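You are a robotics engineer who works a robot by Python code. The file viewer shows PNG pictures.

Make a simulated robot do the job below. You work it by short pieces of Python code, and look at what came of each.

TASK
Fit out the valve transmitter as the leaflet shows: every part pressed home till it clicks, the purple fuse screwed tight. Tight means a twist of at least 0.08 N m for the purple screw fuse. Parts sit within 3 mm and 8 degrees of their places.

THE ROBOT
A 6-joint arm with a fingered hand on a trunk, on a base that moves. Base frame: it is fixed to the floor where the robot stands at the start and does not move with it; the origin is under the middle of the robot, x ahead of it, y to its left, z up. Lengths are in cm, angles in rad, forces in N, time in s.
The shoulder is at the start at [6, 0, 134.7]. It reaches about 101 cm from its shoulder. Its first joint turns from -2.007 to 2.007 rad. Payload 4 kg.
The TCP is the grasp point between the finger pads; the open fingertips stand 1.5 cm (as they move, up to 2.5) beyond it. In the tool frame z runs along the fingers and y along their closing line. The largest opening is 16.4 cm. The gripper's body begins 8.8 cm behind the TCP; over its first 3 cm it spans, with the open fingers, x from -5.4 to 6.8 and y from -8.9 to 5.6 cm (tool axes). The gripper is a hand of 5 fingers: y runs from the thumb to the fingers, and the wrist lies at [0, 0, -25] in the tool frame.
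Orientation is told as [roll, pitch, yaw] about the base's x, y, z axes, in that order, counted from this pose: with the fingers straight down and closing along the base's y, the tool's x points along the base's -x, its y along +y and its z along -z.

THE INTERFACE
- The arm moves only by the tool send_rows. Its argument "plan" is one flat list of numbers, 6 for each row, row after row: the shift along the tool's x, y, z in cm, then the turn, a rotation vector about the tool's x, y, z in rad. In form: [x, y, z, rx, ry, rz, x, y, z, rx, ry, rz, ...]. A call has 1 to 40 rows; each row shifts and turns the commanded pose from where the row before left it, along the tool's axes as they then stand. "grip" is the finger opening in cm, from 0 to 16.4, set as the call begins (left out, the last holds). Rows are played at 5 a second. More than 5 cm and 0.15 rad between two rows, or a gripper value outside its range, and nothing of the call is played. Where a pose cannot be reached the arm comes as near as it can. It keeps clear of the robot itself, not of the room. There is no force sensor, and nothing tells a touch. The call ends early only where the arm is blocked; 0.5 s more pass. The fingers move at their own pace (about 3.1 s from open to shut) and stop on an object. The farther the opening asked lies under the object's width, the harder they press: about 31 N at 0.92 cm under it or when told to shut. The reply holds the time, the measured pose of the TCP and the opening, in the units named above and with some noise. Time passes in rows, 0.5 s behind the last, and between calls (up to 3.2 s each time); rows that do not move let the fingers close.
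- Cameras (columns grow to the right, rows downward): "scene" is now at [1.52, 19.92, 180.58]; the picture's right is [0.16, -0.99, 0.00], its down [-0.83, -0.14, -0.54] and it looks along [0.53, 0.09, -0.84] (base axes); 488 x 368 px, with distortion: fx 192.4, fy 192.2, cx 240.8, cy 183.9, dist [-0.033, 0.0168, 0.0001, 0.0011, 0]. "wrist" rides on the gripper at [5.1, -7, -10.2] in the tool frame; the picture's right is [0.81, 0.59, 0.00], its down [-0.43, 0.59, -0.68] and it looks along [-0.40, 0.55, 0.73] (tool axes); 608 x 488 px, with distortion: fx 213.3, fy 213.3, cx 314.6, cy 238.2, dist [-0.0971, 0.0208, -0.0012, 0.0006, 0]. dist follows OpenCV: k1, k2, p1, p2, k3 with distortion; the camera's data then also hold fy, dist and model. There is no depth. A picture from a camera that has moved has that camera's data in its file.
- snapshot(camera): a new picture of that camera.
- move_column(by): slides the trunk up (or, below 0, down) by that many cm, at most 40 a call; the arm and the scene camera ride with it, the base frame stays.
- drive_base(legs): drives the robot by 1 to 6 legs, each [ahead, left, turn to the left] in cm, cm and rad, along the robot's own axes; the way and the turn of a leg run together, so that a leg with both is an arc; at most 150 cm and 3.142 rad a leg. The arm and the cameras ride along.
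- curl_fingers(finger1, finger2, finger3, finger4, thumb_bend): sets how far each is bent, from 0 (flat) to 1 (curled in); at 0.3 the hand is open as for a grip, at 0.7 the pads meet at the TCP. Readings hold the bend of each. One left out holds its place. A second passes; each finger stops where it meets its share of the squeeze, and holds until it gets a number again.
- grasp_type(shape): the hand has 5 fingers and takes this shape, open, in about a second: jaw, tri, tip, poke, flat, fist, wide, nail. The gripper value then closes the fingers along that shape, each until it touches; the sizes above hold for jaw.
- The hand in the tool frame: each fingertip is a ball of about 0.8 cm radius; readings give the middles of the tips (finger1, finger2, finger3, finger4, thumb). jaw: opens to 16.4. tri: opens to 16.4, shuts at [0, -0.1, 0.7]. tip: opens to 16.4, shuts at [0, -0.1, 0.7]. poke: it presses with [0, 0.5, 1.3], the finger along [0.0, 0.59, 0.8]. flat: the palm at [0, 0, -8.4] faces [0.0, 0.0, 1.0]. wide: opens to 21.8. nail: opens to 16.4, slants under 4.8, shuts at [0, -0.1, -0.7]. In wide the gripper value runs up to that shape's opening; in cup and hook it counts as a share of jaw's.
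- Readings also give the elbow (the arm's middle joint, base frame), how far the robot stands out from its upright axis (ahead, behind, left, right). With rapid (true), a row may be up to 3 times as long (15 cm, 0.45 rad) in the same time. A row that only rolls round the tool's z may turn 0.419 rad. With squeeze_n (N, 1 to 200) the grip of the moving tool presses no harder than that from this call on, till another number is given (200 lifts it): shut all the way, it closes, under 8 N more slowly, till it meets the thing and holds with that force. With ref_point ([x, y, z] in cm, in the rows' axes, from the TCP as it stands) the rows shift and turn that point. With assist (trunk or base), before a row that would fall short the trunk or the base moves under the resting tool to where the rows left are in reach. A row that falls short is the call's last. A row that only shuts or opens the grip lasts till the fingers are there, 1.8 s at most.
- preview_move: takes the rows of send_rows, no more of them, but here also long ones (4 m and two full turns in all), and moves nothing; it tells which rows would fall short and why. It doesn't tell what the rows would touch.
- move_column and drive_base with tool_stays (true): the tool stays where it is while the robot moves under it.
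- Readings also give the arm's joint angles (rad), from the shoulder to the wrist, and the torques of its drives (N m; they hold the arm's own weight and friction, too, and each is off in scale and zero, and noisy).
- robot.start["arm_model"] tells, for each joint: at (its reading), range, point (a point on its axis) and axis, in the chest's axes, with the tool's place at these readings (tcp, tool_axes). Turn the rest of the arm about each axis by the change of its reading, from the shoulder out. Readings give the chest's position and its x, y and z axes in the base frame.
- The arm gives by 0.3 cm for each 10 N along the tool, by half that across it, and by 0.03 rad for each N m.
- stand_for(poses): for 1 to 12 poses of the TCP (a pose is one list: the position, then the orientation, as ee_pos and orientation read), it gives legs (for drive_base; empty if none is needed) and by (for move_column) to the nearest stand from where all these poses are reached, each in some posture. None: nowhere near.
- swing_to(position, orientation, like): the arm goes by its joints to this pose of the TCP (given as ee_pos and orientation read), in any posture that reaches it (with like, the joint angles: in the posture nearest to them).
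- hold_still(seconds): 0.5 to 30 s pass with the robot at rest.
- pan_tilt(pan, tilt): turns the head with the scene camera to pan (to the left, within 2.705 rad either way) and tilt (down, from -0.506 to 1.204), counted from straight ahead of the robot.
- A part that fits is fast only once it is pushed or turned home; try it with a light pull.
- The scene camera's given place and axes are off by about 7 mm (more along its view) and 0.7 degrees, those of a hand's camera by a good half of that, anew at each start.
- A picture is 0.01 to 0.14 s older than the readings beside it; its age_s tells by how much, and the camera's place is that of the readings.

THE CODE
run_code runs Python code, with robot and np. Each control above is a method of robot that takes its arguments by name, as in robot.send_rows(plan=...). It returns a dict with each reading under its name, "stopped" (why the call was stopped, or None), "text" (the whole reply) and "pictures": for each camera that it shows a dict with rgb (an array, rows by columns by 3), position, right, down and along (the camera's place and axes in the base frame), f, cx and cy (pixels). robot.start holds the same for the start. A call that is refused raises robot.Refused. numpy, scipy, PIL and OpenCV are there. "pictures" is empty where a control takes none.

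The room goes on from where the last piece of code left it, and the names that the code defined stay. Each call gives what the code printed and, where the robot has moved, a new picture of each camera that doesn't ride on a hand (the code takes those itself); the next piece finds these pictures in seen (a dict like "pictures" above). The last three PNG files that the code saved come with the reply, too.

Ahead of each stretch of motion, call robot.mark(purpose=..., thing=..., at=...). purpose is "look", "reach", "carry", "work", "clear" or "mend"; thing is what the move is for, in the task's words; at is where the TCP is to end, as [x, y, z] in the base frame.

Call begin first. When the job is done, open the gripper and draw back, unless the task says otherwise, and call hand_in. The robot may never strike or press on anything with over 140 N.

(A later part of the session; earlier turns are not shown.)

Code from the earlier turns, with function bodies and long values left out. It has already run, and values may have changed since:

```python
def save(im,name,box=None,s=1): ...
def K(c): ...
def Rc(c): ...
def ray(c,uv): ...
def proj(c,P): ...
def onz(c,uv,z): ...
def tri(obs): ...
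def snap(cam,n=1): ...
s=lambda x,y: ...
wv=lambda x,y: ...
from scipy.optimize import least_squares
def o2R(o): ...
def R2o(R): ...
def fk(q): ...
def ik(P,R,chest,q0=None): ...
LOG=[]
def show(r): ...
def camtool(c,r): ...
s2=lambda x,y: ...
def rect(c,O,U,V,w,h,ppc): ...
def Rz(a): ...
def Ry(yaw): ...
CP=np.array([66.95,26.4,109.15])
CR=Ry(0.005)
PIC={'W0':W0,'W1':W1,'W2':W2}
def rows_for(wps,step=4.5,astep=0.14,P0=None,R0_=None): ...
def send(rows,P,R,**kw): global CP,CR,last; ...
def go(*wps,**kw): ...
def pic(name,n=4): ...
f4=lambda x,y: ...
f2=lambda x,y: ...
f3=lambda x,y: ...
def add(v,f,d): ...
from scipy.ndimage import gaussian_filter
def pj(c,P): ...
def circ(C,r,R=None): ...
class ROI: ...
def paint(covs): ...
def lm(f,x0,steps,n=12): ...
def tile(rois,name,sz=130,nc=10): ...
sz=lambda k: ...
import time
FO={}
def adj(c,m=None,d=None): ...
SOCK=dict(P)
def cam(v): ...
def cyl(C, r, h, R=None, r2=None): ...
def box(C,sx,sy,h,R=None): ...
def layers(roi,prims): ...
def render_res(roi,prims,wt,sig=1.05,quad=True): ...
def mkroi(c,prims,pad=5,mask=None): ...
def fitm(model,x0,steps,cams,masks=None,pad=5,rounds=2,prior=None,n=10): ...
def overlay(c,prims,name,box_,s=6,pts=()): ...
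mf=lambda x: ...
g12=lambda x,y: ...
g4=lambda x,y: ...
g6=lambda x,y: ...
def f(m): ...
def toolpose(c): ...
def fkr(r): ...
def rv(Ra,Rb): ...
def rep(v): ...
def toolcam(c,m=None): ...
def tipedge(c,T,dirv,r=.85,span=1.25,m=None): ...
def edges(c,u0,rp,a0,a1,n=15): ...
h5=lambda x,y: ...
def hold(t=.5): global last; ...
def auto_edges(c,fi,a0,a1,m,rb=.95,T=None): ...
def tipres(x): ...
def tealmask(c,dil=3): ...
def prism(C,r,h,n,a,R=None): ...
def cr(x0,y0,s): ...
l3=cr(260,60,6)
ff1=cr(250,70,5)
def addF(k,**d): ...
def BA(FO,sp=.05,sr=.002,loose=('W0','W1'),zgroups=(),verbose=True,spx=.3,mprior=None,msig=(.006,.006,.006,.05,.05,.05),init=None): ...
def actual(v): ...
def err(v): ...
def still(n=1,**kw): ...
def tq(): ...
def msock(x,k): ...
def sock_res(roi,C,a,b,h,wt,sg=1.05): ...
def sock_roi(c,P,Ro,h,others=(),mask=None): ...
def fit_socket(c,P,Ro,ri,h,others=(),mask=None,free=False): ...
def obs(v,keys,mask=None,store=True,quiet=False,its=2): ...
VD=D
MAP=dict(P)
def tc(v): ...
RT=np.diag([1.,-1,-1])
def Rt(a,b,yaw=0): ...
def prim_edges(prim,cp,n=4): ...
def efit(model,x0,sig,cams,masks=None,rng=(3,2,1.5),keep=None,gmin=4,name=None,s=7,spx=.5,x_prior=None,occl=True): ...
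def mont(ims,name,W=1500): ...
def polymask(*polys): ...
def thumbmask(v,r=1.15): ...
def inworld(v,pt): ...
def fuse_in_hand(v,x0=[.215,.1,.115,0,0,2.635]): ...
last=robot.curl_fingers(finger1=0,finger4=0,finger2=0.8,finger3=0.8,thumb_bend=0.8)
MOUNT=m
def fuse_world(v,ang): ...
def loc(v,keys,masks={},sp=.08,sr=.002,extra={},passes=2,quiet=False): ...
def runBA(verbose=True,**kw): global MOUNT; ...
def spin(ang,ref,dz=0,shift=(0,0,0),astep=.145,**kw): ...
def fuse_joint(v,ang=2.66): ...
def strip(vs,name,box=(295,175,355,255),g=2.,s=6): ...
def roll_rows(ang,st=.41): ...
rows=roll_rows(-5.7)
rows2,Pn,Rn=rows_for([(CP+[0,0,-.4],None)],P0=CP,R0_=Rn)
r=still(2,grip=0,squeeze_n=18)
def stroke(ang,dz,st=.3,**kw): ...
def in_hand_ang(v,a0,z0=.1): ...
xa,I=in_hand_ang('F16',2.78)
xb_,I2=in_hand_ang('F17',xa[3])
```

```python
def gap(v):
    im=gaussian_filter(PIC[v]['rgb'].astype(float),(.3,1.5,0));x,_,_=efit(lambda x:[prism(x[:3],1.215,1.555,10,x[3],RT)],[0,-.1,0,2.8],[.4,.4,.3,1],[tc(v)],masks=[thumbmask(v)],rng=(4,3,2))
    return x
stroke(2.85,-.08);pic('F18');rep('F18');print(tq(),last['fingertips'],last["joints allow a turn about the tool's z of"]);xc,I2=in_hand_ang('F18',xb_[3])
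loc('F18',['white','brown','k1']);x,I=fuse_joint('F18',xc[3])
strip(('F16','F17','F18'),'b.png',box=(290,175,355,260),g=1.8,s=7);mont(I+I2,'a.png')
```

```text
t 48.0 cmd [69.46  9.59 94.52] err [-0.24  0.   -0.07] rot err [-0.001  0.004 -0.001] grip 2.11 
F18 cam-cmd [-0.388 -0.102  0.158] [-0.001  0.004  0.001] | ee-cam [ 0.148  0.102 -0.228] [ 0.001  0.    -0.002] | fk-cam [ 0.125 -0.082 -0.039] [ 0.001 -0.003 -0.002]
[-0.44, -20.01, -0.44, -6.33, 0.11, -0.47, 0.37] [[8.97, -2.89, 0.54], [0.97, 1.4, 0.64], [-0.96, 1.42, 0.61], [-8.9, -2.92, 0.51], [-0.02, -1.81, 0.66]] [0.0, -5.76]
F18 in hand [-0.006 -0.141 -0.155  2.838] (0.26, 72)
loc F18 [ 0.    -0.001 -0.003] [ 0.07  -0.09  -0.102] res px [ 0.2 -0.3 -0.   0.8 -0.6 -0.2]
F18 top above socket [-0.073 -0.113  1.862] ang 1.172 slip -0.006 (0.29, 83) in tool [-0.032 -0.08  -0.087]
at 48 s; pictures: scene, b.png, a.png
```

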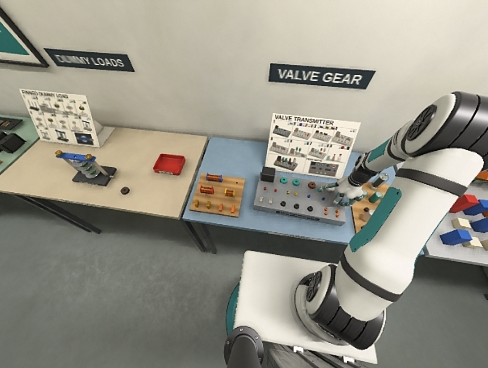

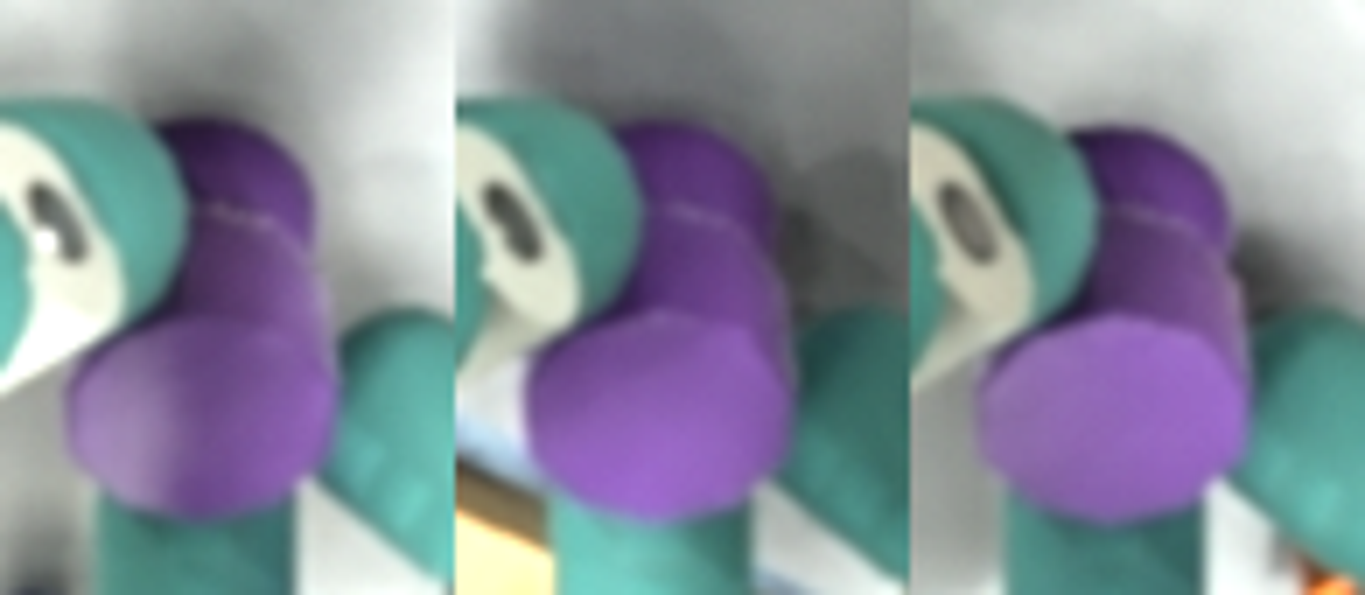

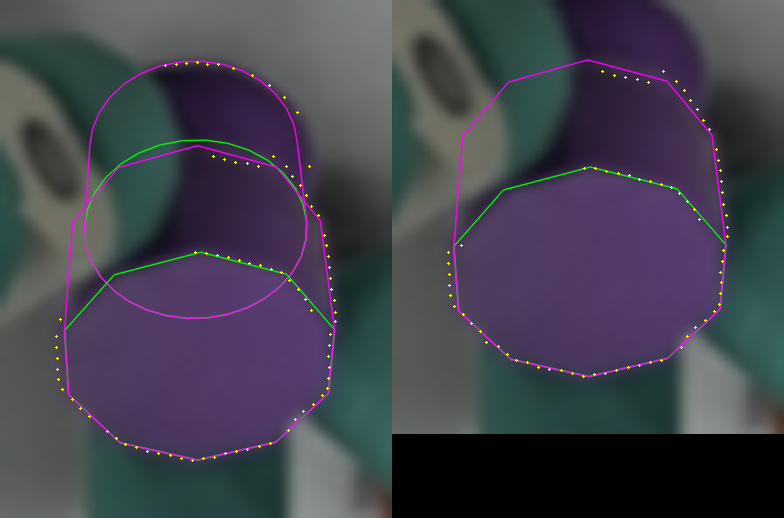

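```python
def rewind(z,ang=-5.7):
    r=send([np.zeros(6)],CP,CR,grip=3.5)
    rows,Pn,Rn=rows_for([([CP[0],CP[1],z],None)])
    r=send(rows+roll_rows(ang),Pn,CR@Rz(ang));print(r['fingertips'])
    r=still(1,grip=0,squeeze_n=18);print(r['fingertips'],tq())
rewind(94.72);pic('F19');xa,I=in_hand_ang('F19',2.838+5.7-9*.6283)
stroke(2.85,-.12);pic('F20');rep('F20');print(tq(),last['fingertips']);xb_,I2=in_hand_ang('F20',xa[3])
strip(('F18','F19','F20'),'b.png',box=(290,175,355,260),g=1.8,s=7);mont(I+I2,'a.png')
```

```text
t 50.0 cmd [69.46  9.59 94.52] err [-0.25 -0.01 -0.09] rot err [-0.001  0.004 -0.001] grip 3.71 
t 53.6 cmd [69.46  9.59 94.72] err [-0.25 -0.16  0.1 ] rot err [-0.005  0.003  0.001] grip 3.71 
[[11.12, -3.52, -0.93], [1.49, 2.12, 0.56], [-1.48, 2.09, 0.59], [-11.22, -3.64, -1.14], [-0.04, -2.66, 0.64]]
t 55.2 cmd [69.46  9.59 94.72] err [-0.34 -0.11 -0.07] rot err [-0.006  0.002 -0.006] grip 2.29 
[[10.1, -3.28, -0.16], [1.02, 1.45, 0.59], [-0.97, 1.43, 0.59], [-10.12, -3.29, -0.2], [0.02, -1.84, 0.48]] [-0.66, -20.94, -0.35, -7.25, 0.08, -0.38, 0.25]
F19 in hand [ 0.056 -0.336 -0.242  2.806] (0.2, 55)
t 58.0 cmd [69.46  9.59 94.6 ] err [-0.23 -0.21 -0.01] rot err [-0.003  0.    -0.009] grip 2.28 
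F20 cam-cmd [-0.18  -0.086  0.098] [-0.005 -0.001 -0.005] | ee-cam [-0.05  -0.124 -0.108] [ 0.002  0.002 -0.004] | fk-cam [-0.21  -0.038 -0.124] [ 0.002  0.001 -0.002]
[0.94, -19.04, -0.6, -4.42, -0.17, 0.47, 0.24] [[10.01, -3.12, -0.03], [1.02, 1.45, 0.59], [-0.97, 1.43, 0.59], [-8.99, -2.95, 0.5], [0.02, -1.84, 0.48]]
F20 in hand [ 0.01  -0.228 -0.131  2.785] (0.22, 68)
at 58 s; pictures: scene, b.png, a.png
```

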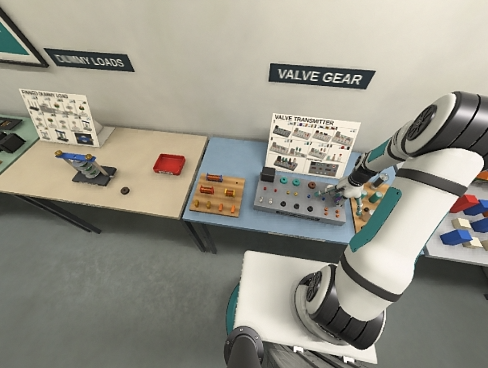

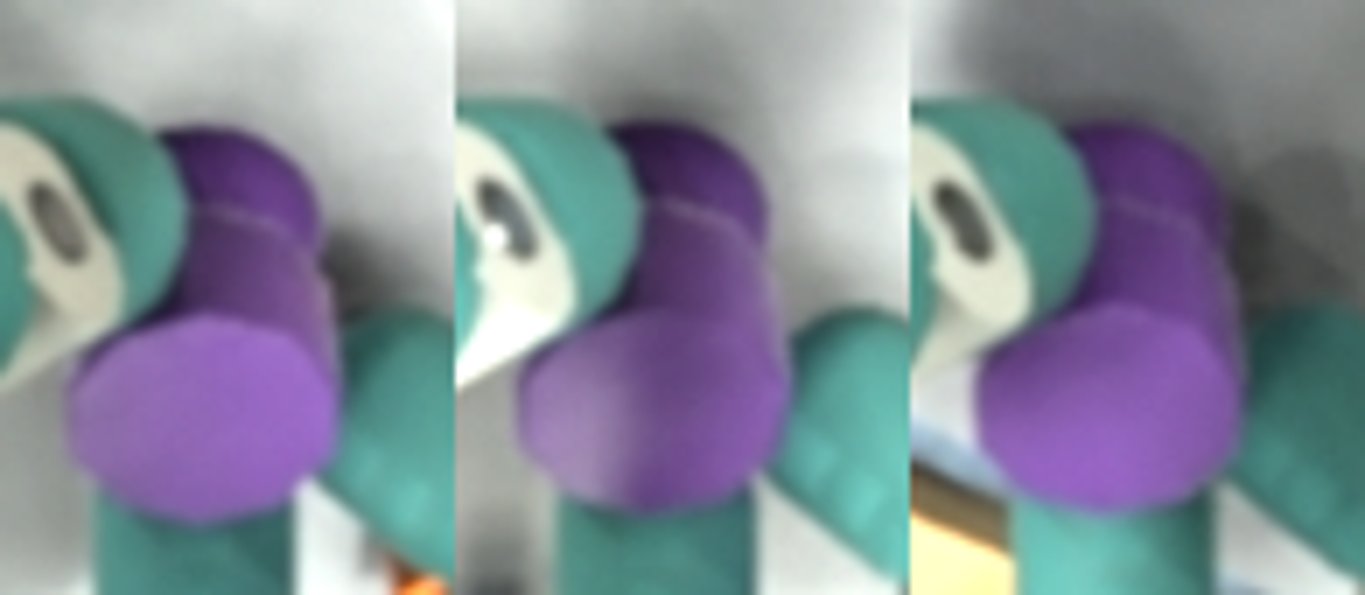

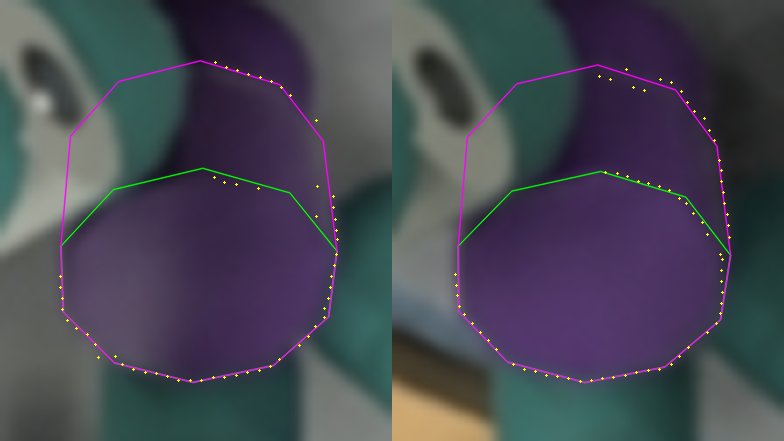

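```python
stroke(1.45,-.05);pic('F21');print(tq(),last['fingertips']);xc,I=in_hand_ang('F21',xb_[3])
stroke(1.4,-.04);pic('F22');rep('F22');print(tq(),last['fingertips']);xd,I2=in_hand_ang('F22',xc[3])
loc('F22',['white','brown','k1']);x,I3=fuse_joint('F22',xd[3])
strip(('F18','F21','F22'),'b.png',box=(290,175,355,260),g=1.8,s=7);mont(I+I2+I3,'a.png')
```

```text
t 59.8 cmd [69.46  9.59 94.55] err [-0.28 -0.26  0.  ] rot err [-0.007  0.001 -0.01 ] grip 2.29 
[-0.81, -18.84, -0.25, -3.07, 0.12, 0.75, 0.28] [[10.01, -3.12, -0.03], [1.02, 1.45, 0.59], [-0.97, 1.43, 0.59], [-8.89, -2.8, 0.56], [0.02, -1.84, 0.48]]
F21 in hand [-0.071 -0.147 -0.027  2.785] (0.31, 68)
t 61.5 cmd [69.46  9.59 94.51] err [-0.17 -0.11  0.04] rot err [-0.001  0.004 -0.005] grip 2.31 
F22 cam-cmd [-0.395 -0.075  0.023] [-0.002  0.005 -0.007] | ee-cam [ 0.225 -0.035  0.017] [ 0.001 -0.001  0.002] | fk-cam [-0.084 -0.215  0.087] [ 0.001 -0.004 -0.   ]
[-2.73, -18.48, 0.0, -5.36, 0.4, -0.14, 0.17] [[10.01, -3.12, -0.03], [1.02, 1.45, 0.59], [-0.97, 1.43, 0.59], [-8.89, -2.8, 0.56], [0.02, -1.84, 0.48]]
F22 in hand [-0.031 -0.189 -0.073  2.799] (0.3, 65)
loc F22 [-0.    -0.002  0.007] [ 0.077 -0.044 -0.012] res px [-0.2 -0.3  0.2  1.3  0.  -0.1]
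F22 top above socket [-0.099 -0.097  1.712] ang 1.193 slip 0.052 (0.28, 78) in tool [-0.045 -0.107  0.005]
at 61 s; pictures: scene, b.png, a.png
```

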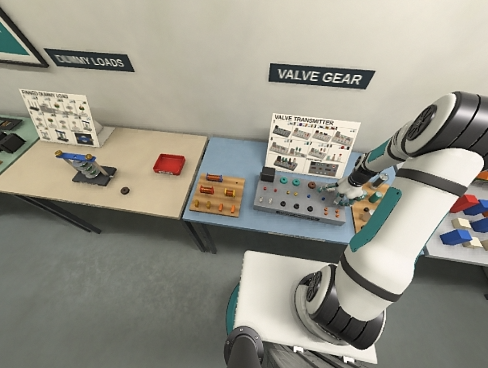

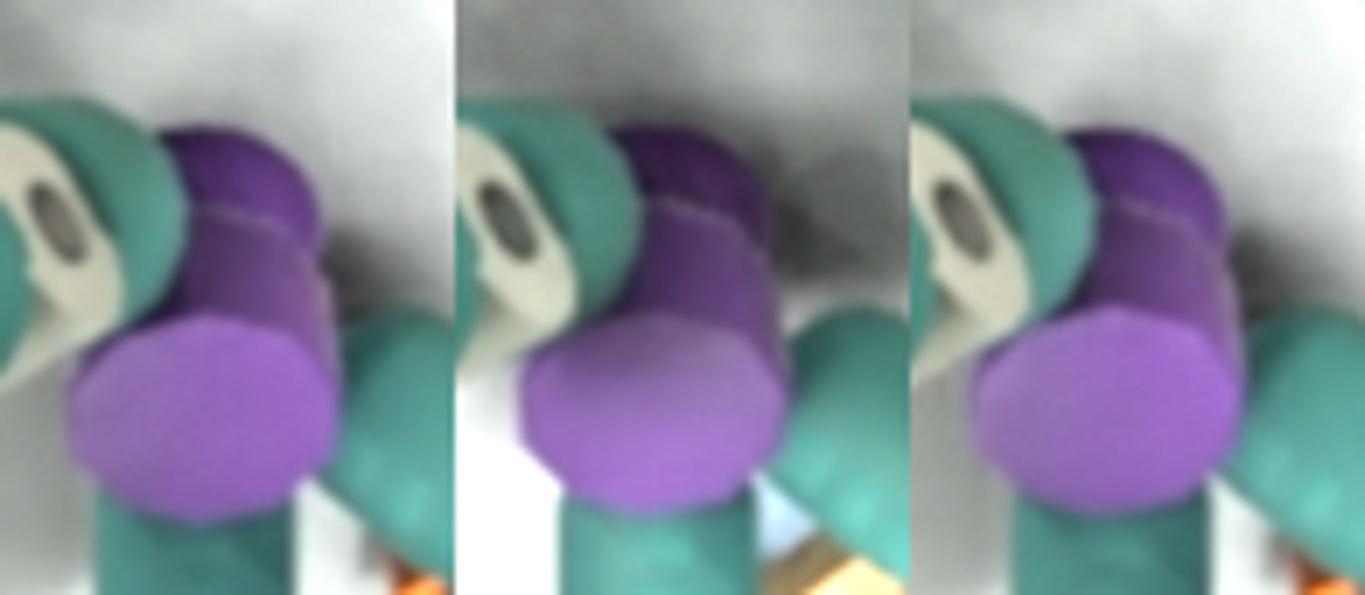

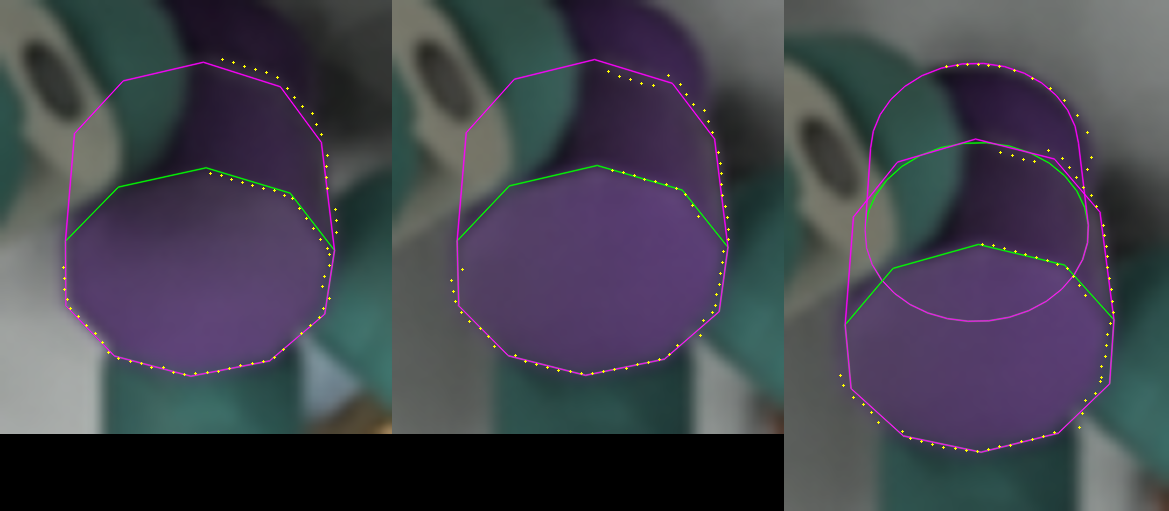

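```python
rewind(94.62);pic('F23');xa,I=in_hand_ang('F23',2.80+5.7-9*.6283);ims=I;prev=xa[3];vs=['F23']
def polyang(v,a0):
    best=None
    for da in(0,.21,-.21):
        x,e,I=efit(lambda x:[prism(x[:3],1.215,1.555,10,x[3],RT)],[0,-.15,0,a0+da],[.4,.4,.3,1],[tc(v)],masks=[thumbmask(v)],rng=(4,3,2,1.5),keep=lambda pi,e:e[0]=='t' and e[2]=='t')
        if best is None or e[0]<best[1][0]: best=(x,e,I)
    print(v,best[0],best[1]);return best[0][3],best[2]
for i in range(5):
    stroke(.95,-.03 if i else -.06);v='F%d'%(24+i);pic(v);vs.append(v);print(tq(),last['fingertips'])
    a,I=polyang(v,prev);ims+=I
    d=(a-prev+.314)%.6283-.314;print('slip',d)
    if abs(d)>.09: break
    prev=a
strip(vs[-3:],'b.png',box=(290,175,355,260),g=1.8,s=7);mont(ims,'a.png')
```

```text
t 63.0 cmd [69.46  9.59 94.51] err [-0.14 -0.07  0.08] rot err [-0.003  0.004 -0.002] grip 3.43 
t 66.7 cmd [69.46  9.59 94.62] err [-0.17 -0.03  0.02] rot err [-0.002 -0.002  0.004] grip 3.54 
[[10.88, -3.49, -0.61], [1.44, 2.01, 0.72], [-1.46, 1.99, 0.6], [-10.93, -3.57, -0.73], [0.04, -2.59, 0.58]]
t 67.8 cmd [69.46  9.59 94.62] err [-0.2   0.01 -0.03] rot err [ 0.     0.    -0.002] grip 2.02 
[[10.88, -3.49, -0.61], [1.17, 1.41, 0.64], [-1.05, 1.38, 0.58], [-10.82, -3.48, -0.68], [0.04, -1.77, 0.69]] [-0.41, -19.53, -0.45, -6.37, -0.01, -0.23, 0.31]
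F23 in hand [ 0.135 -0.331 -0.173  2.757] (0.19, 63)
t 69.5 cmd [69.46  9.59 94.56] err [-0.12 -0.01 -0.02] rot err [0.    0.002 0.001] grip 1.94 
[0.14, -19.4, -0.05, -4.14, -0.05, 0.5, 0.32] [[9.5, -3.11, 0.33], [0.99, 1.45, 0.65], [-1.05, 1.38, 0.58], [-8.95, -3.06, 0.48], [-0.04, -1.72, 0.63]]
F24 [ 0.047 -0.166 -0.091  2.744] (0.11, 50)
slip -0.012683726170464205
t 71.1 cmd [69.46  9.59 94.53] err [-0.12 -0.16 -0.01] rot err [-0.004 -0.003 -0.   ] grip 1.9 
[-0.09, -18.03, 0.12, -2.98, 0.24, 0.97, 0.42] [[9.5, -3.11, 0.33], [1.18, 1.33, 0.68], [-0.83, 1.46, 0.59], [-8.96, -2.8, 0.43], [-0.04, -1.72, 0.63]]
F25 [ 0.132 -0.189 -0.118  2.868] (0.18, 49)
slip 0.12356089912971902
at 71 s; pictures: scene, b.png, a.png
```

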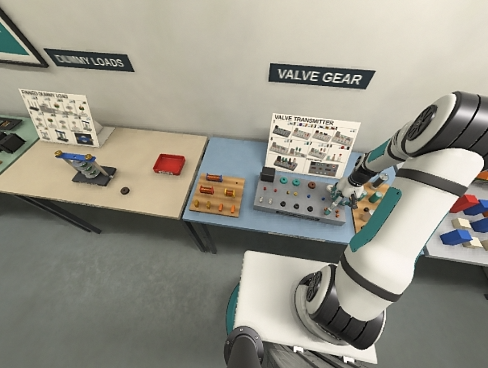

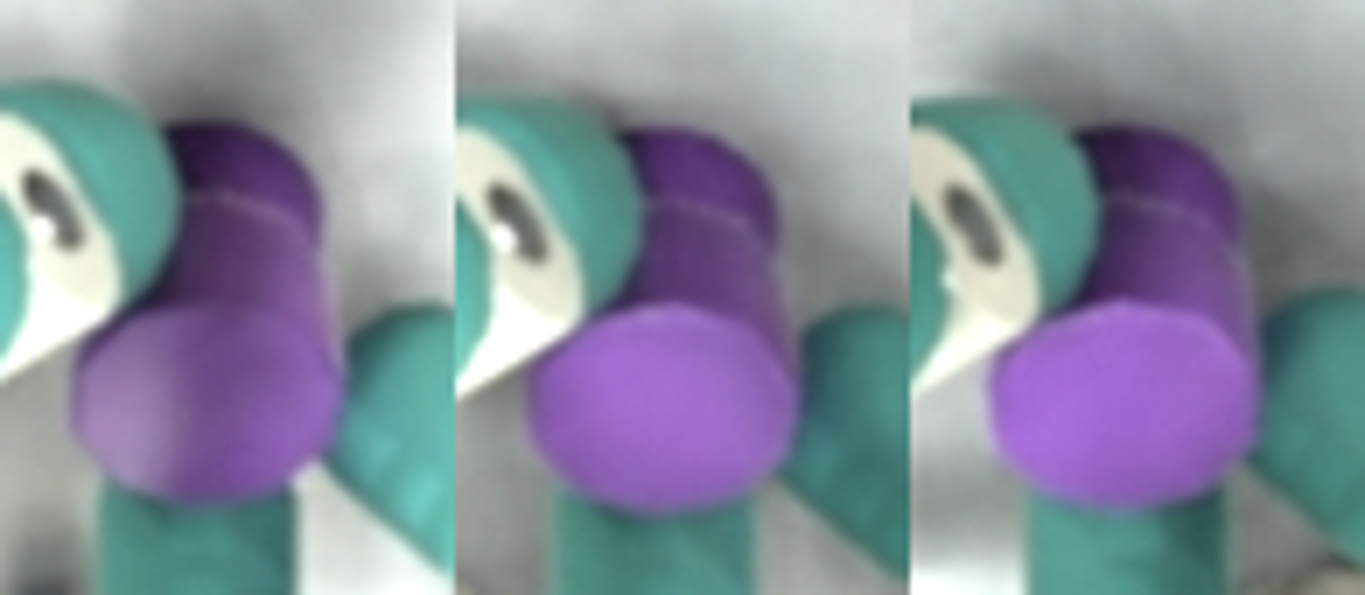

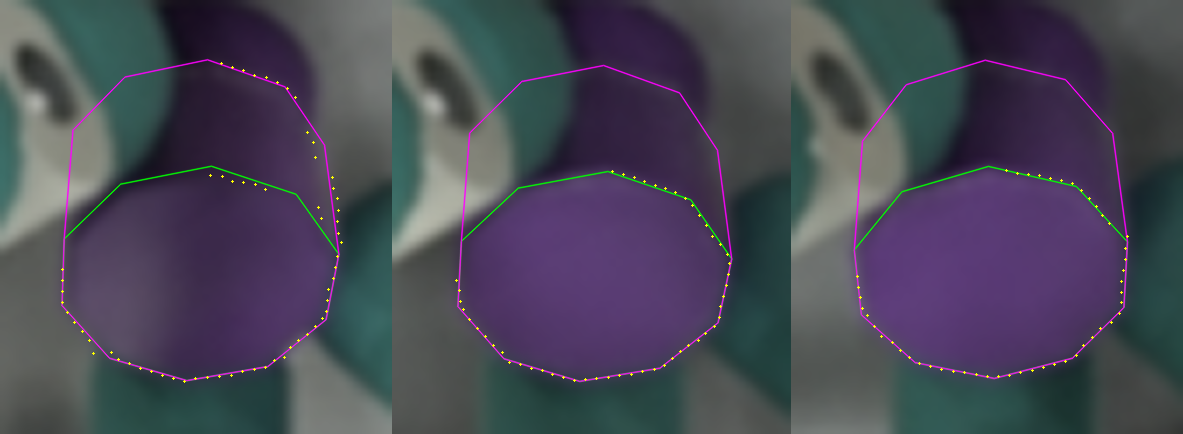

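```python
send([np.array([0,0,0,0,0,a]) for a in(.1,.1,.05)],CP,CR@Rz(.25));pic('F26');print(tq(),last['fingertips'],last['bend'])
a2,I=polyang('F26',a+.2);print('lag',a2-a)
for i in range(2): hold();print(tq())
loc('F26',['o2b','o2f','o1b','o1f','b1'],passes=3);x,I3=fuse_joint('F26',a2);mont(I+I3,'a.png')
print([ (round(r['clock'],1),r['joint torques'][6]) for _,_,r in LOG])
```

```text
t 72.0 cmd [69.46  9.59 94.53] err [-0.28 -0.1   0.04] rot err [-0.006  0.    -0.001] grip 1.96 
[-1.55, -19.09, -0.22, -4.42, 0.26, 0.5, 0.43] [[9.5, -3.11, 0.33], [1.21, 1.24, 0.56], [-0.83, 1.46, 0.59], [-8.96, -2.8, 0.43], [-0.04, -1.72, 0.63]] [0.2, 0.66, 0.66, 0.27, 0.65]
F26 [ 0.102 -0.259 -0.237  3.001] (0.12, 48)
lag 0.13283776981087225
[-0.31, -18.76, 0.35, -5.18, 0.19, 0.16, 0.36]
[0.23, -19.41, -0.35, -5.44, 0.09, -0.05, 0.36]
loc F26 [-0.    -0.001  0.003] [ 0.108  0.115 -0.58 ] res px [ 1.   2.5  0.4  0.1  0.1 -3.  -0.8 -1.7 -8.4  1.4]
F26 top above socket [-0.309  0.039  2.273] ang -1.191 slip 0.194 (0.19, 48) in tool [ 0.207 -0.283 -1.138]
[(5.3, 0.27), (6.1, 0.2), (6.9, 0.31), (10.6, 0.2), (11.8, 0.32), (12.3, 0.27), (13.5, 0.24), (14.8, 0.24), (16.3, 0.24), (18.3, 0.18), (20.8, 0.26), (22.0, 0.36), (23.3, 0.28), (27.4, 0.27), (30.4, 0.24), (33.7, 0.29), (36.2, 0.2), (39.7, 0.26), (42.4, 0.23), (45.2, 0.34), (48.0, 0.37), (50.0, 0.29), (53.6, 0.26), (55.2, 0.25), (58.0, 0.24), (59.8, 0.28), (61.5, 0.17), (63.0, 0.24), (66.7, 0.25), (67.8, 0.31), (69.5, 0.32), (71.1, 0.42), (72.0, 0.43), (72.5, 0.36), (73.0, 0.36)]
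at 73 s; pictures: scene, a.png
```

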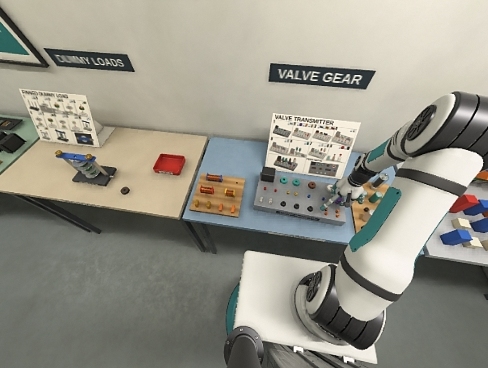

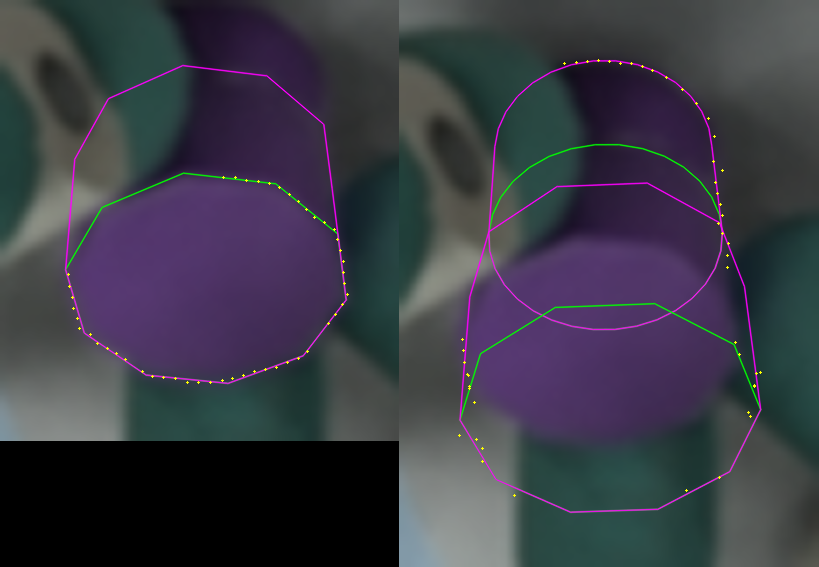

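```python
def drop(v):
    for k in FO: FO[k].pop(v,None)
    VD.pop(v,None)
drop('F26')
send([np.array([0,0,0,0,0,a]) for a in(0,.1,.1,.1,.05)],CP,CR@Rz(.35),squeeze_n=27);pic('F27');print(tq(),last['fingertips'],last['bend'])
a3,I=polyang('F27',a2+.25);print('lag',a3-a2)
hold();print(tq())
mont(I,'a.png');save(overlay(cam('F27'),[cyl(MAP[k],sz(k)[0],1) for k in ('pur','b1','b2','o1b','o1f','white','brown','k1','o2b','o2f')],None,(120,0,520,330),3),'b.png')
```

```text
t 74.5 cmd [69.46  9.59 94.53] err [-0.31  0.13 -0.06] rot err [-0.004  0.     0.005] grip 2.0 
[2.04, -21.48, -0.45, -6.45, -0.23, -0.22, 0.5] [[9.5, -3.11, 0.33], [1.2, 1.11, 0.64], [-0.79, 1.68, 0.64], [-8.96, -2.8, 0.43], [-0.04, -1.72, 0.63]] [0.2, 0.67, 0.65, 0.27, 0.65]
F27 [-0.209 -0.095 -0.087  3.25 ] (0.13, 49)
lag 0.24919289898660324
[2.61, -21.26, -0.74, -6.55, -0.41, -0.24, 0.45]
at 75 s; pictures: scene, a.png, b.png
```

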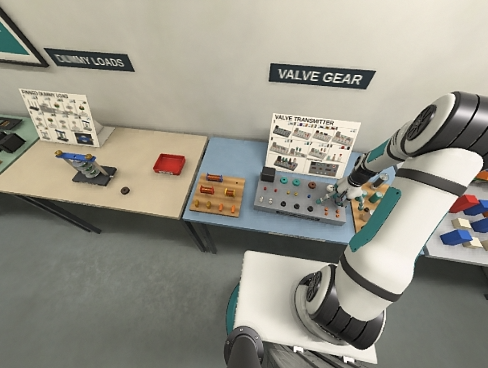

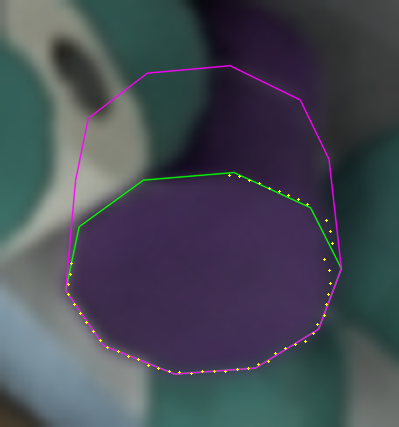

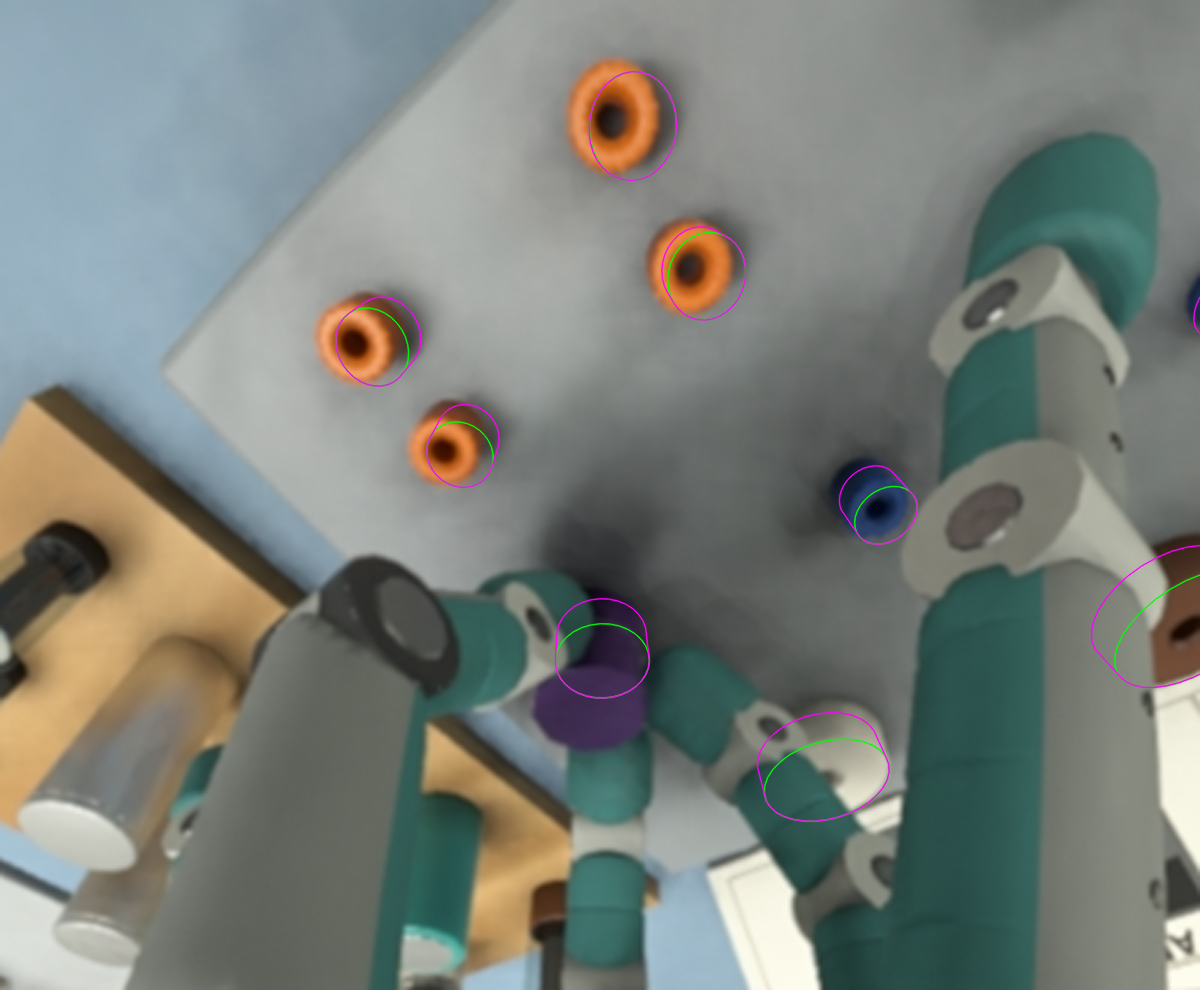

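```python
pic('F28');loc('F28',['o2b','o2f','o1b','o1f','b1'],passes=2,sr=.005)
robot.mark(purpose='clear',thing='purple screw fuse',at=[69.3,9.6,100])
send([np.zeros(6)],CP,CR,grip=3.8)
print(R2o(CR))
save(overlay(cam('F28'),[cyl(MAP[k],sz(k)[0],1) for k in ('pur','b1','b2','o1b','o1f','white','brown','k1','o2b','o2f')],None,(120,0,520,330),3),'b.png')
pic('F29');loc('F29',['o2b','o2f','o1b','o1f','b1'],passes=2,sr=.005);x,I=fuse_joint('F29',3.25);mont(I,'a.png')
```

```text
loc F28 [ 0.007 -0.007 -0.004] [ 0.165  0.049 -0.106] res px [ 0.5  0.1  0.2 -0.1  0.4  0.  -4.4 -0.3 -0.7  0.4]
t 76.5 cmd [69.46  9.59 94.53] err [-0.23 -0.23  0.03] rot err [-0.004 -0.001 -0.001] grip 3.83 
[ 0.   0.  -1.6]
loc F29 [ 0.006 -0.006 -0.003] [ 0.052  0.056 -0.025] res px [ 0.5  0.1  0.1 -0.2  0.5 -0.2 -2.8 -0.  -0.3  0.4]
F29 top above socket [-0.038 -0.033  1.686] ang -1.538 slip -0.044 (0.42, 110) in tool [-0.03  -0.024  0.105]
at 76 s; pictures: scene, b.png, a.png
```

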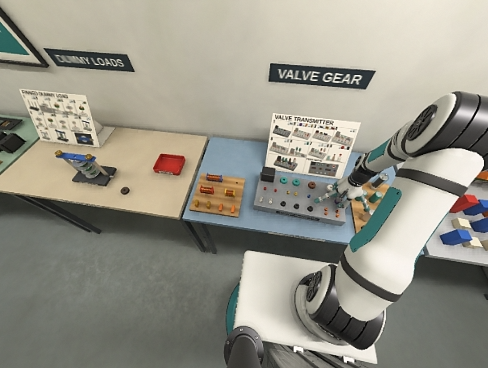

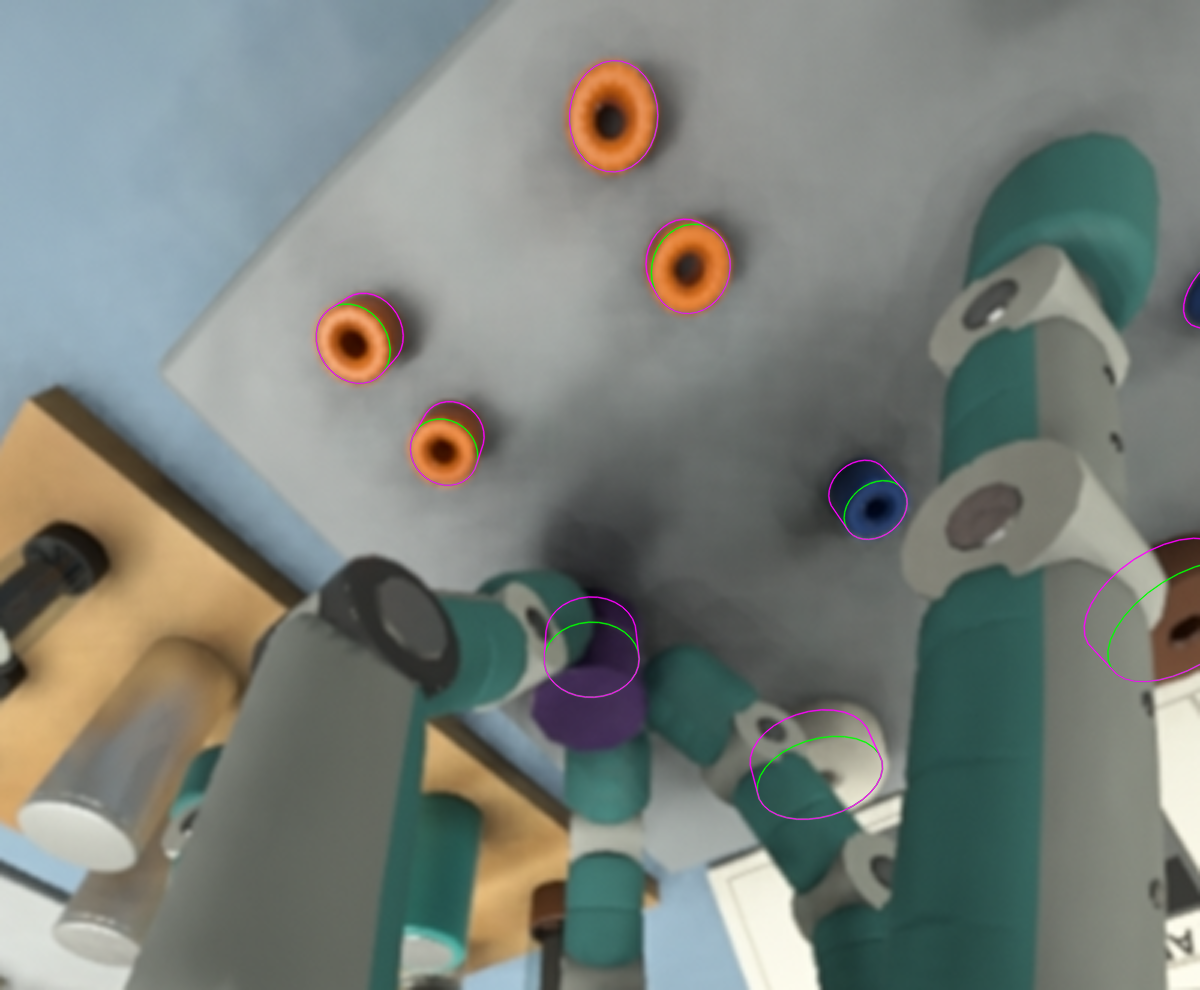

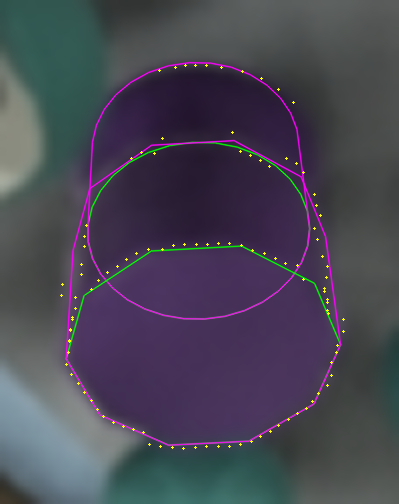

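```python
def sock_res(roi,C,a,b,h,wt,sg=1.05,ch=.07):
    wall=roi.cov(np.r_[circ(C,a),circ(C-[0,0,h],a)]);top=roi.cov(circ(C,a));mouth=roi.cov(circ(C,b+ch));hole=roi.cov(circ(C-[0,0,2*ch],b-ch*.7))*mouth;bot=roi.cov(circ(C-[0,0,h],b-ch*.7))*hole
    L=[roi.down(m,sg) for m in paint([wall,top,mouth,hole,bot])]
    ao=roi.down(roi.cov(circ(C-[0,0,h],a*1.1)),4);X,Y=roi.X,roi.Y
    r=roi.solve(L+[L[0]*X,L[0]*Y,L[0]*ao,L[1]*X,L[1]*Y,L[2]*X,L[2]*Y],wt);return r/np.sqrt(1+np.abs(r)/10)
def coarse(c,P,Ro,ri,h,rng=6):
    roi=mkroi(c,[cyl(P,Ro,h)],rng+3)[0]
    L=[roi.down(m,1.2) for m in paint([roi.cov(np.r_[circ(P,Ro),circ(P-[0,0,h],Ro)]),roi.cov(circ(P,Ro)),roi.cov(circ(P,ri))])]
    w=(roi.sd(np.r_[circ(P,Ro),circ(P-[0,0,h],Ro)])[::2,::2]<2.5);ys,xs=np.nonzero(w);A=np.stack([l[ys,xs] for l in L],1);Q=np.linalg.qr(A)[0];best=(1e18,0,0)
    for dy in range(-rng,rng+1):
        for dx in range(-rng,rng+1):
            b=roi.img[np.clip(ys+dy,0,roi.h-1),np.clip(xs+dx,0,roi.w-1)];b=b-b.mean(0);sc=-((Q.T@b)**2).sum()/(b**2).sum()
            if sc<best[0]: best=(sc,dx,dy)
    return onz(c,pj(c,P)[0]+best[1:],P[2])
def obs(v,keys,mask=None,store=True,quiet=False,its=1,rng=5):
    rois=[]
    for k in keys:
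        c=cam(v);P=MAP[k].copy()
        if rng: P=coarse(c,P,*sz(k),rng=rng)
        for it in range(its):
            oth=[MAP[k[:2]+('f' if k[2]=='b' else 'b')]+P-MAP[k]] if k[0] in 'wo' and len(k)==3 else []
            u,x,e,roi=fit_socket(c,P,*sz(k),others=oth,mask=mask);P=P+[x[0],x[1],0]
        rois.append(roi)
        if not quiet: print('  ',k,(P-MAP[k])[:2],round(e,1))
        if store: FO.setdefault(k,{})[v]=u
    return rois
def loc(v,keys,masks={},sp=.1,sr=.004,extra={},passes=1,quiet=False):
    VD[v]=np.zeros(6);rs=[]
    for k in keys:
        rp=213/np.linalg.norm(MAP[k]-PIC[v]['position']);rs+=obs(v,[k],mask=masks.get(k),quiet=True,rng=int(np.ceil(rp*.35)))
    U=np.array([FO[k][v] for k in keys]+[u for k,u in extra.items()]);P=np.array([MAP[k] for k in keys]+[MAP[k] for k in extra])
    f=lambda d:np.r_[(pj(adj(PIC[v],MOUNT,d),P)-U).ravel()/.25,d[:3]/sr,d[3:]/sp]
    s_=least_squares(f,VD[v],loss='soft_l1',f_scale=1.5);VD[v]=s_.x
    if not quiet: print('loc',v,np.round(s_.x[:3],4),s_.x[3:],'res px',np.round(f(s_.x)[:-6]*.25,1))
    return rs
drop('F28');t0=time.time();rs=[]
for v in sorted({v for k in SOCK for v in FO[k]}):
    ks=[k for k in SOCK if v in FO[k] and not(k=='pur' and v=='F7')];r_=obs(v,ks,quiet=True,rng=3 if v in('F29','F11','F12','F18','F22') else 0)
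    if v in('F29','F18','F11'): rs+=r_
tile(rs,'a.png',110,13);print(time.time()-t0)
runBA(loose=('W0','W1'),sr=.004)
for k in SOCK: print(k,MAP[k])
```

```text
26.38207745552063
mount [-0.0021, 0.0037, -0.0024] [-0.336 -0.339  0.242]
F1 [ 0.001  0.007 -0.002] [0.033 0.012 0.134] rms 0.22 6
F10 [ 0.    -0.001 -0.001] [ 0.015  0.025 -0.027] rms 0.1 5
F11 [-0.001 -0.001  0.014] [-0.029 -0.047  0.126] rms 0.1 5
F12 [0.002 0.005 0.014] [-0.162  0.012 -0.114] rms 0.13 4
F15 [ 0.003  0.003 -0.001] [-0.058  0.076  0.067] rms 0.23 6
F18 [-0.002 -0.001 -0.006] [ 0.022 -0.02  -0.054] rms 0.07 3
F22 [-0.    -0.002  0.006] [ 0.03   0.013 -0.002] rms 0.11 3
F29 [ 0.002 -0.002 -0.006] [ 0.079  0.044 -0.036] rms 0.12 5
F2b [-0.001  0.002 -0.003] [ 0.004 -0.046  0.023] rms 0.16 3
F5 [0.002 0.001 0.001] [-0.009  0.027  0.004] rms 0.03 1
F6 [-0.004 -0.001 -0.002] [ 0.012 -0.088 -0.038] rms 0.11 6
F7 [ 0.001 -0.    -0.001] [-0.002 -0.08   0.007] rms 0.12 8
F8 [-0.     0.002  0.001] [-0.029 -0.027  0.027] rms 0.12 4
F9 [ 0.002 -0.    -0.004] [ 0.024 -0.02   0.022] rms 0.09 6
L1 [ 0.001 -0.002  0.006] [ 0.043 -0.014  0.022] rms 0.22 16
L2 [-0.002 -0.001  0.001] [ 0.005  0.091 -0.028] rms 0.32 12
L3 [-0.003  0.001  0.002] [-0.084 -0.017 -0.05 ] rms 0.21 10
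W0 [ 0.003 -0.007 -0.002] [-0.26  -0.088 -0.408] rms 0.25 12
W1 [-0.006  0.004 -0.002] [-0.066 -0.02   0.029] rms 0.21 20
W2 [ 0.002 -0.002 -0.001] [ 0.041  0.072 -0.016] rms 0.14 19
cam in tool [-0.222 -0.267  0.407]
pur [69.295  9.517 92.82 ]
o1f [61.947 15.397 92.854]
o1b [64.141 15.279 92.851]
b1 [69.618 16.096 92.921]
b2 [69.942 22.882 92.911]
brown [76.74  21.143 92.866]
t1 [77.129 28.941 92.858]
t2 [77.448 35.121 92.863]
y1 [70.233 29.162 92.953]
y2 [70.405 32.767 92.952]
r1 [70.721 38.878 93.071]
r2 [70.962 44.016 93.076]
k1 [63.373 22.379 92.789]
k2 [63.688 28.594 92.783]
k3 [63.997 34.761 92.787]
w1b [64.987 40.695 92.98 ]
w1f [63.595 40.774 92.977]
w2b [65.214 45.19  92.981]
w2f [63.826 45.252 92.979]
white [76.255 12.124 92.888]
o2f [61.677 10.404 92.846]
o2b [63.886 10.294 92.833]
at 76 s; pictures: a.png
```

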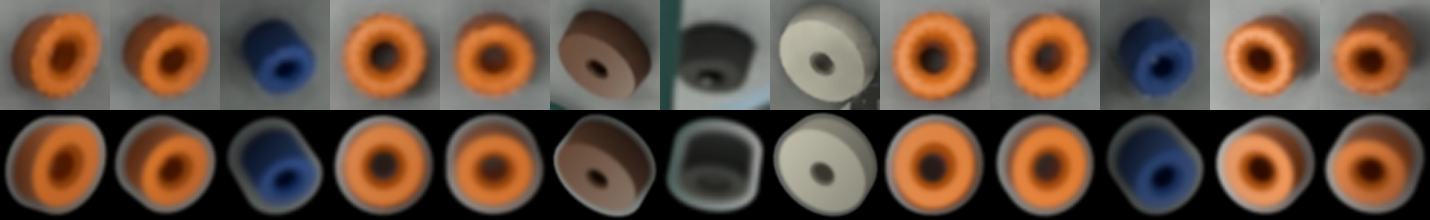

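```python
def inplane(v,uv,az,off):
    t=tc(v);d=ray(t,uv);e=np.array([np.cos(az),np.sin(az),0]);n=np.array([-np.sin(az),np.cos(az),0])
    if n@t['position']<0: n=-n
    P=t['position']+d*(off-n@t['position'])/(n@d);return round(P@e,2),round(P[2],2)
TA=-np.pi/2;A1=np.radians(-18);A2=np.radians(54)
print('thumb grip',inplane('F7',f2(517,413),TA,.95),inplane('F7',f2(601,415),TA,.85),'base',inplane('F7',f2(400,740),TA,.9))
print('thumb open',inplane('W2',f2(372,330),TA,.95),inplane('W2',f2(393,203),TA,.85))
print('f1 open',inplane('W2',f2(931,330),A1,.95),inplane('W2',f2(894,208),A1,.85))
print('f1 flat',inplane('F1',f2(1012,307),A1,.95),inplane('F1',f2(1052,112),A1,.85))
print('f2 grip',inplane('F7',f2(829,585),A2,.95),inplane('F7',f2(758,493),A2,.85))
def mbox(x): return [box(x[:3],x[4],x[5],x[6],Rz(x[3]))]
I=[]
x,e,i_=efit(mbox,[59.35,57.85,89.55,0,3.2,1.2,2.2],[1,1,1,.2,1,1,1],[cam(v) for v in('L2','L3','F1')],rng=(3,3,2,1.5));print(x,e);I+=i_;OR1=x
x,e,i_=efit(mbox,[59.35,63.8,89.55,0,*OR1[4:]],[1,1,1,.2,1,1,1],[cam(v) for v in('L3','F1','F6')],rng=(3,2,1.5));print(x,e);I+=i_;OR2=x
print(tri([(cam('L3'),l3(1043,795)),(cam('F1'),ff1(968,788)),(cam('F6'),f2(706,641))]),tri([(cam('F1'),ff1(912,944)),(cam('F6'),f2(696,664))]))
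print(MAP['or1'],MAP['or2'],MAP['lbBR'],MAP['lbFR'])
mont(I,'a.png')
```

```text
thumb grip (np.float64(5.1), np.float64(-3.75)) (np.float64(2.87), np.float64(-1.11)) base (np.float64(5.18), np.float64(-8.79))
thumb open (np.float64(7.48), np.float64(-4.66)) (np.float64(8.72), np.float64(-1.45))
f1 open (np.float64(7.5), np.float64(-4.61)) (np.float64(8.66), np.float64(-1.33))
f1 flat (np.float64(8.19), np.float64(-5.2)) (np.float64(10.42), np.float64(-2.62))
f2 grip (np.float64(4.84), np.float64(-3.78)) (np.float64(3.52), np.float64(-0.69))
[59.247 57.843 89.327  0.011  3.416  1.267  1.743] (0.14, 197)
[58.995 64.068 88.949  0.006  3.367  1.306  1.75 ] (0.19, 146)
(array([59.195, 70.116, 90.119]), [array([ 2.1, -2. ]), array([-2.6, -0.9]), array([-0.6,  1.4])]) (array([58.767, 76.749, 89.673]), [array([-1.6, -0.9]), array([0.8, 0.8])])
[59.368 57.722 89.551] [59.305 63.679 89.55 ] [78.731 55.117 87.042] [56.415 54.939 87.032]
at 76 s; pictures: a.png
```

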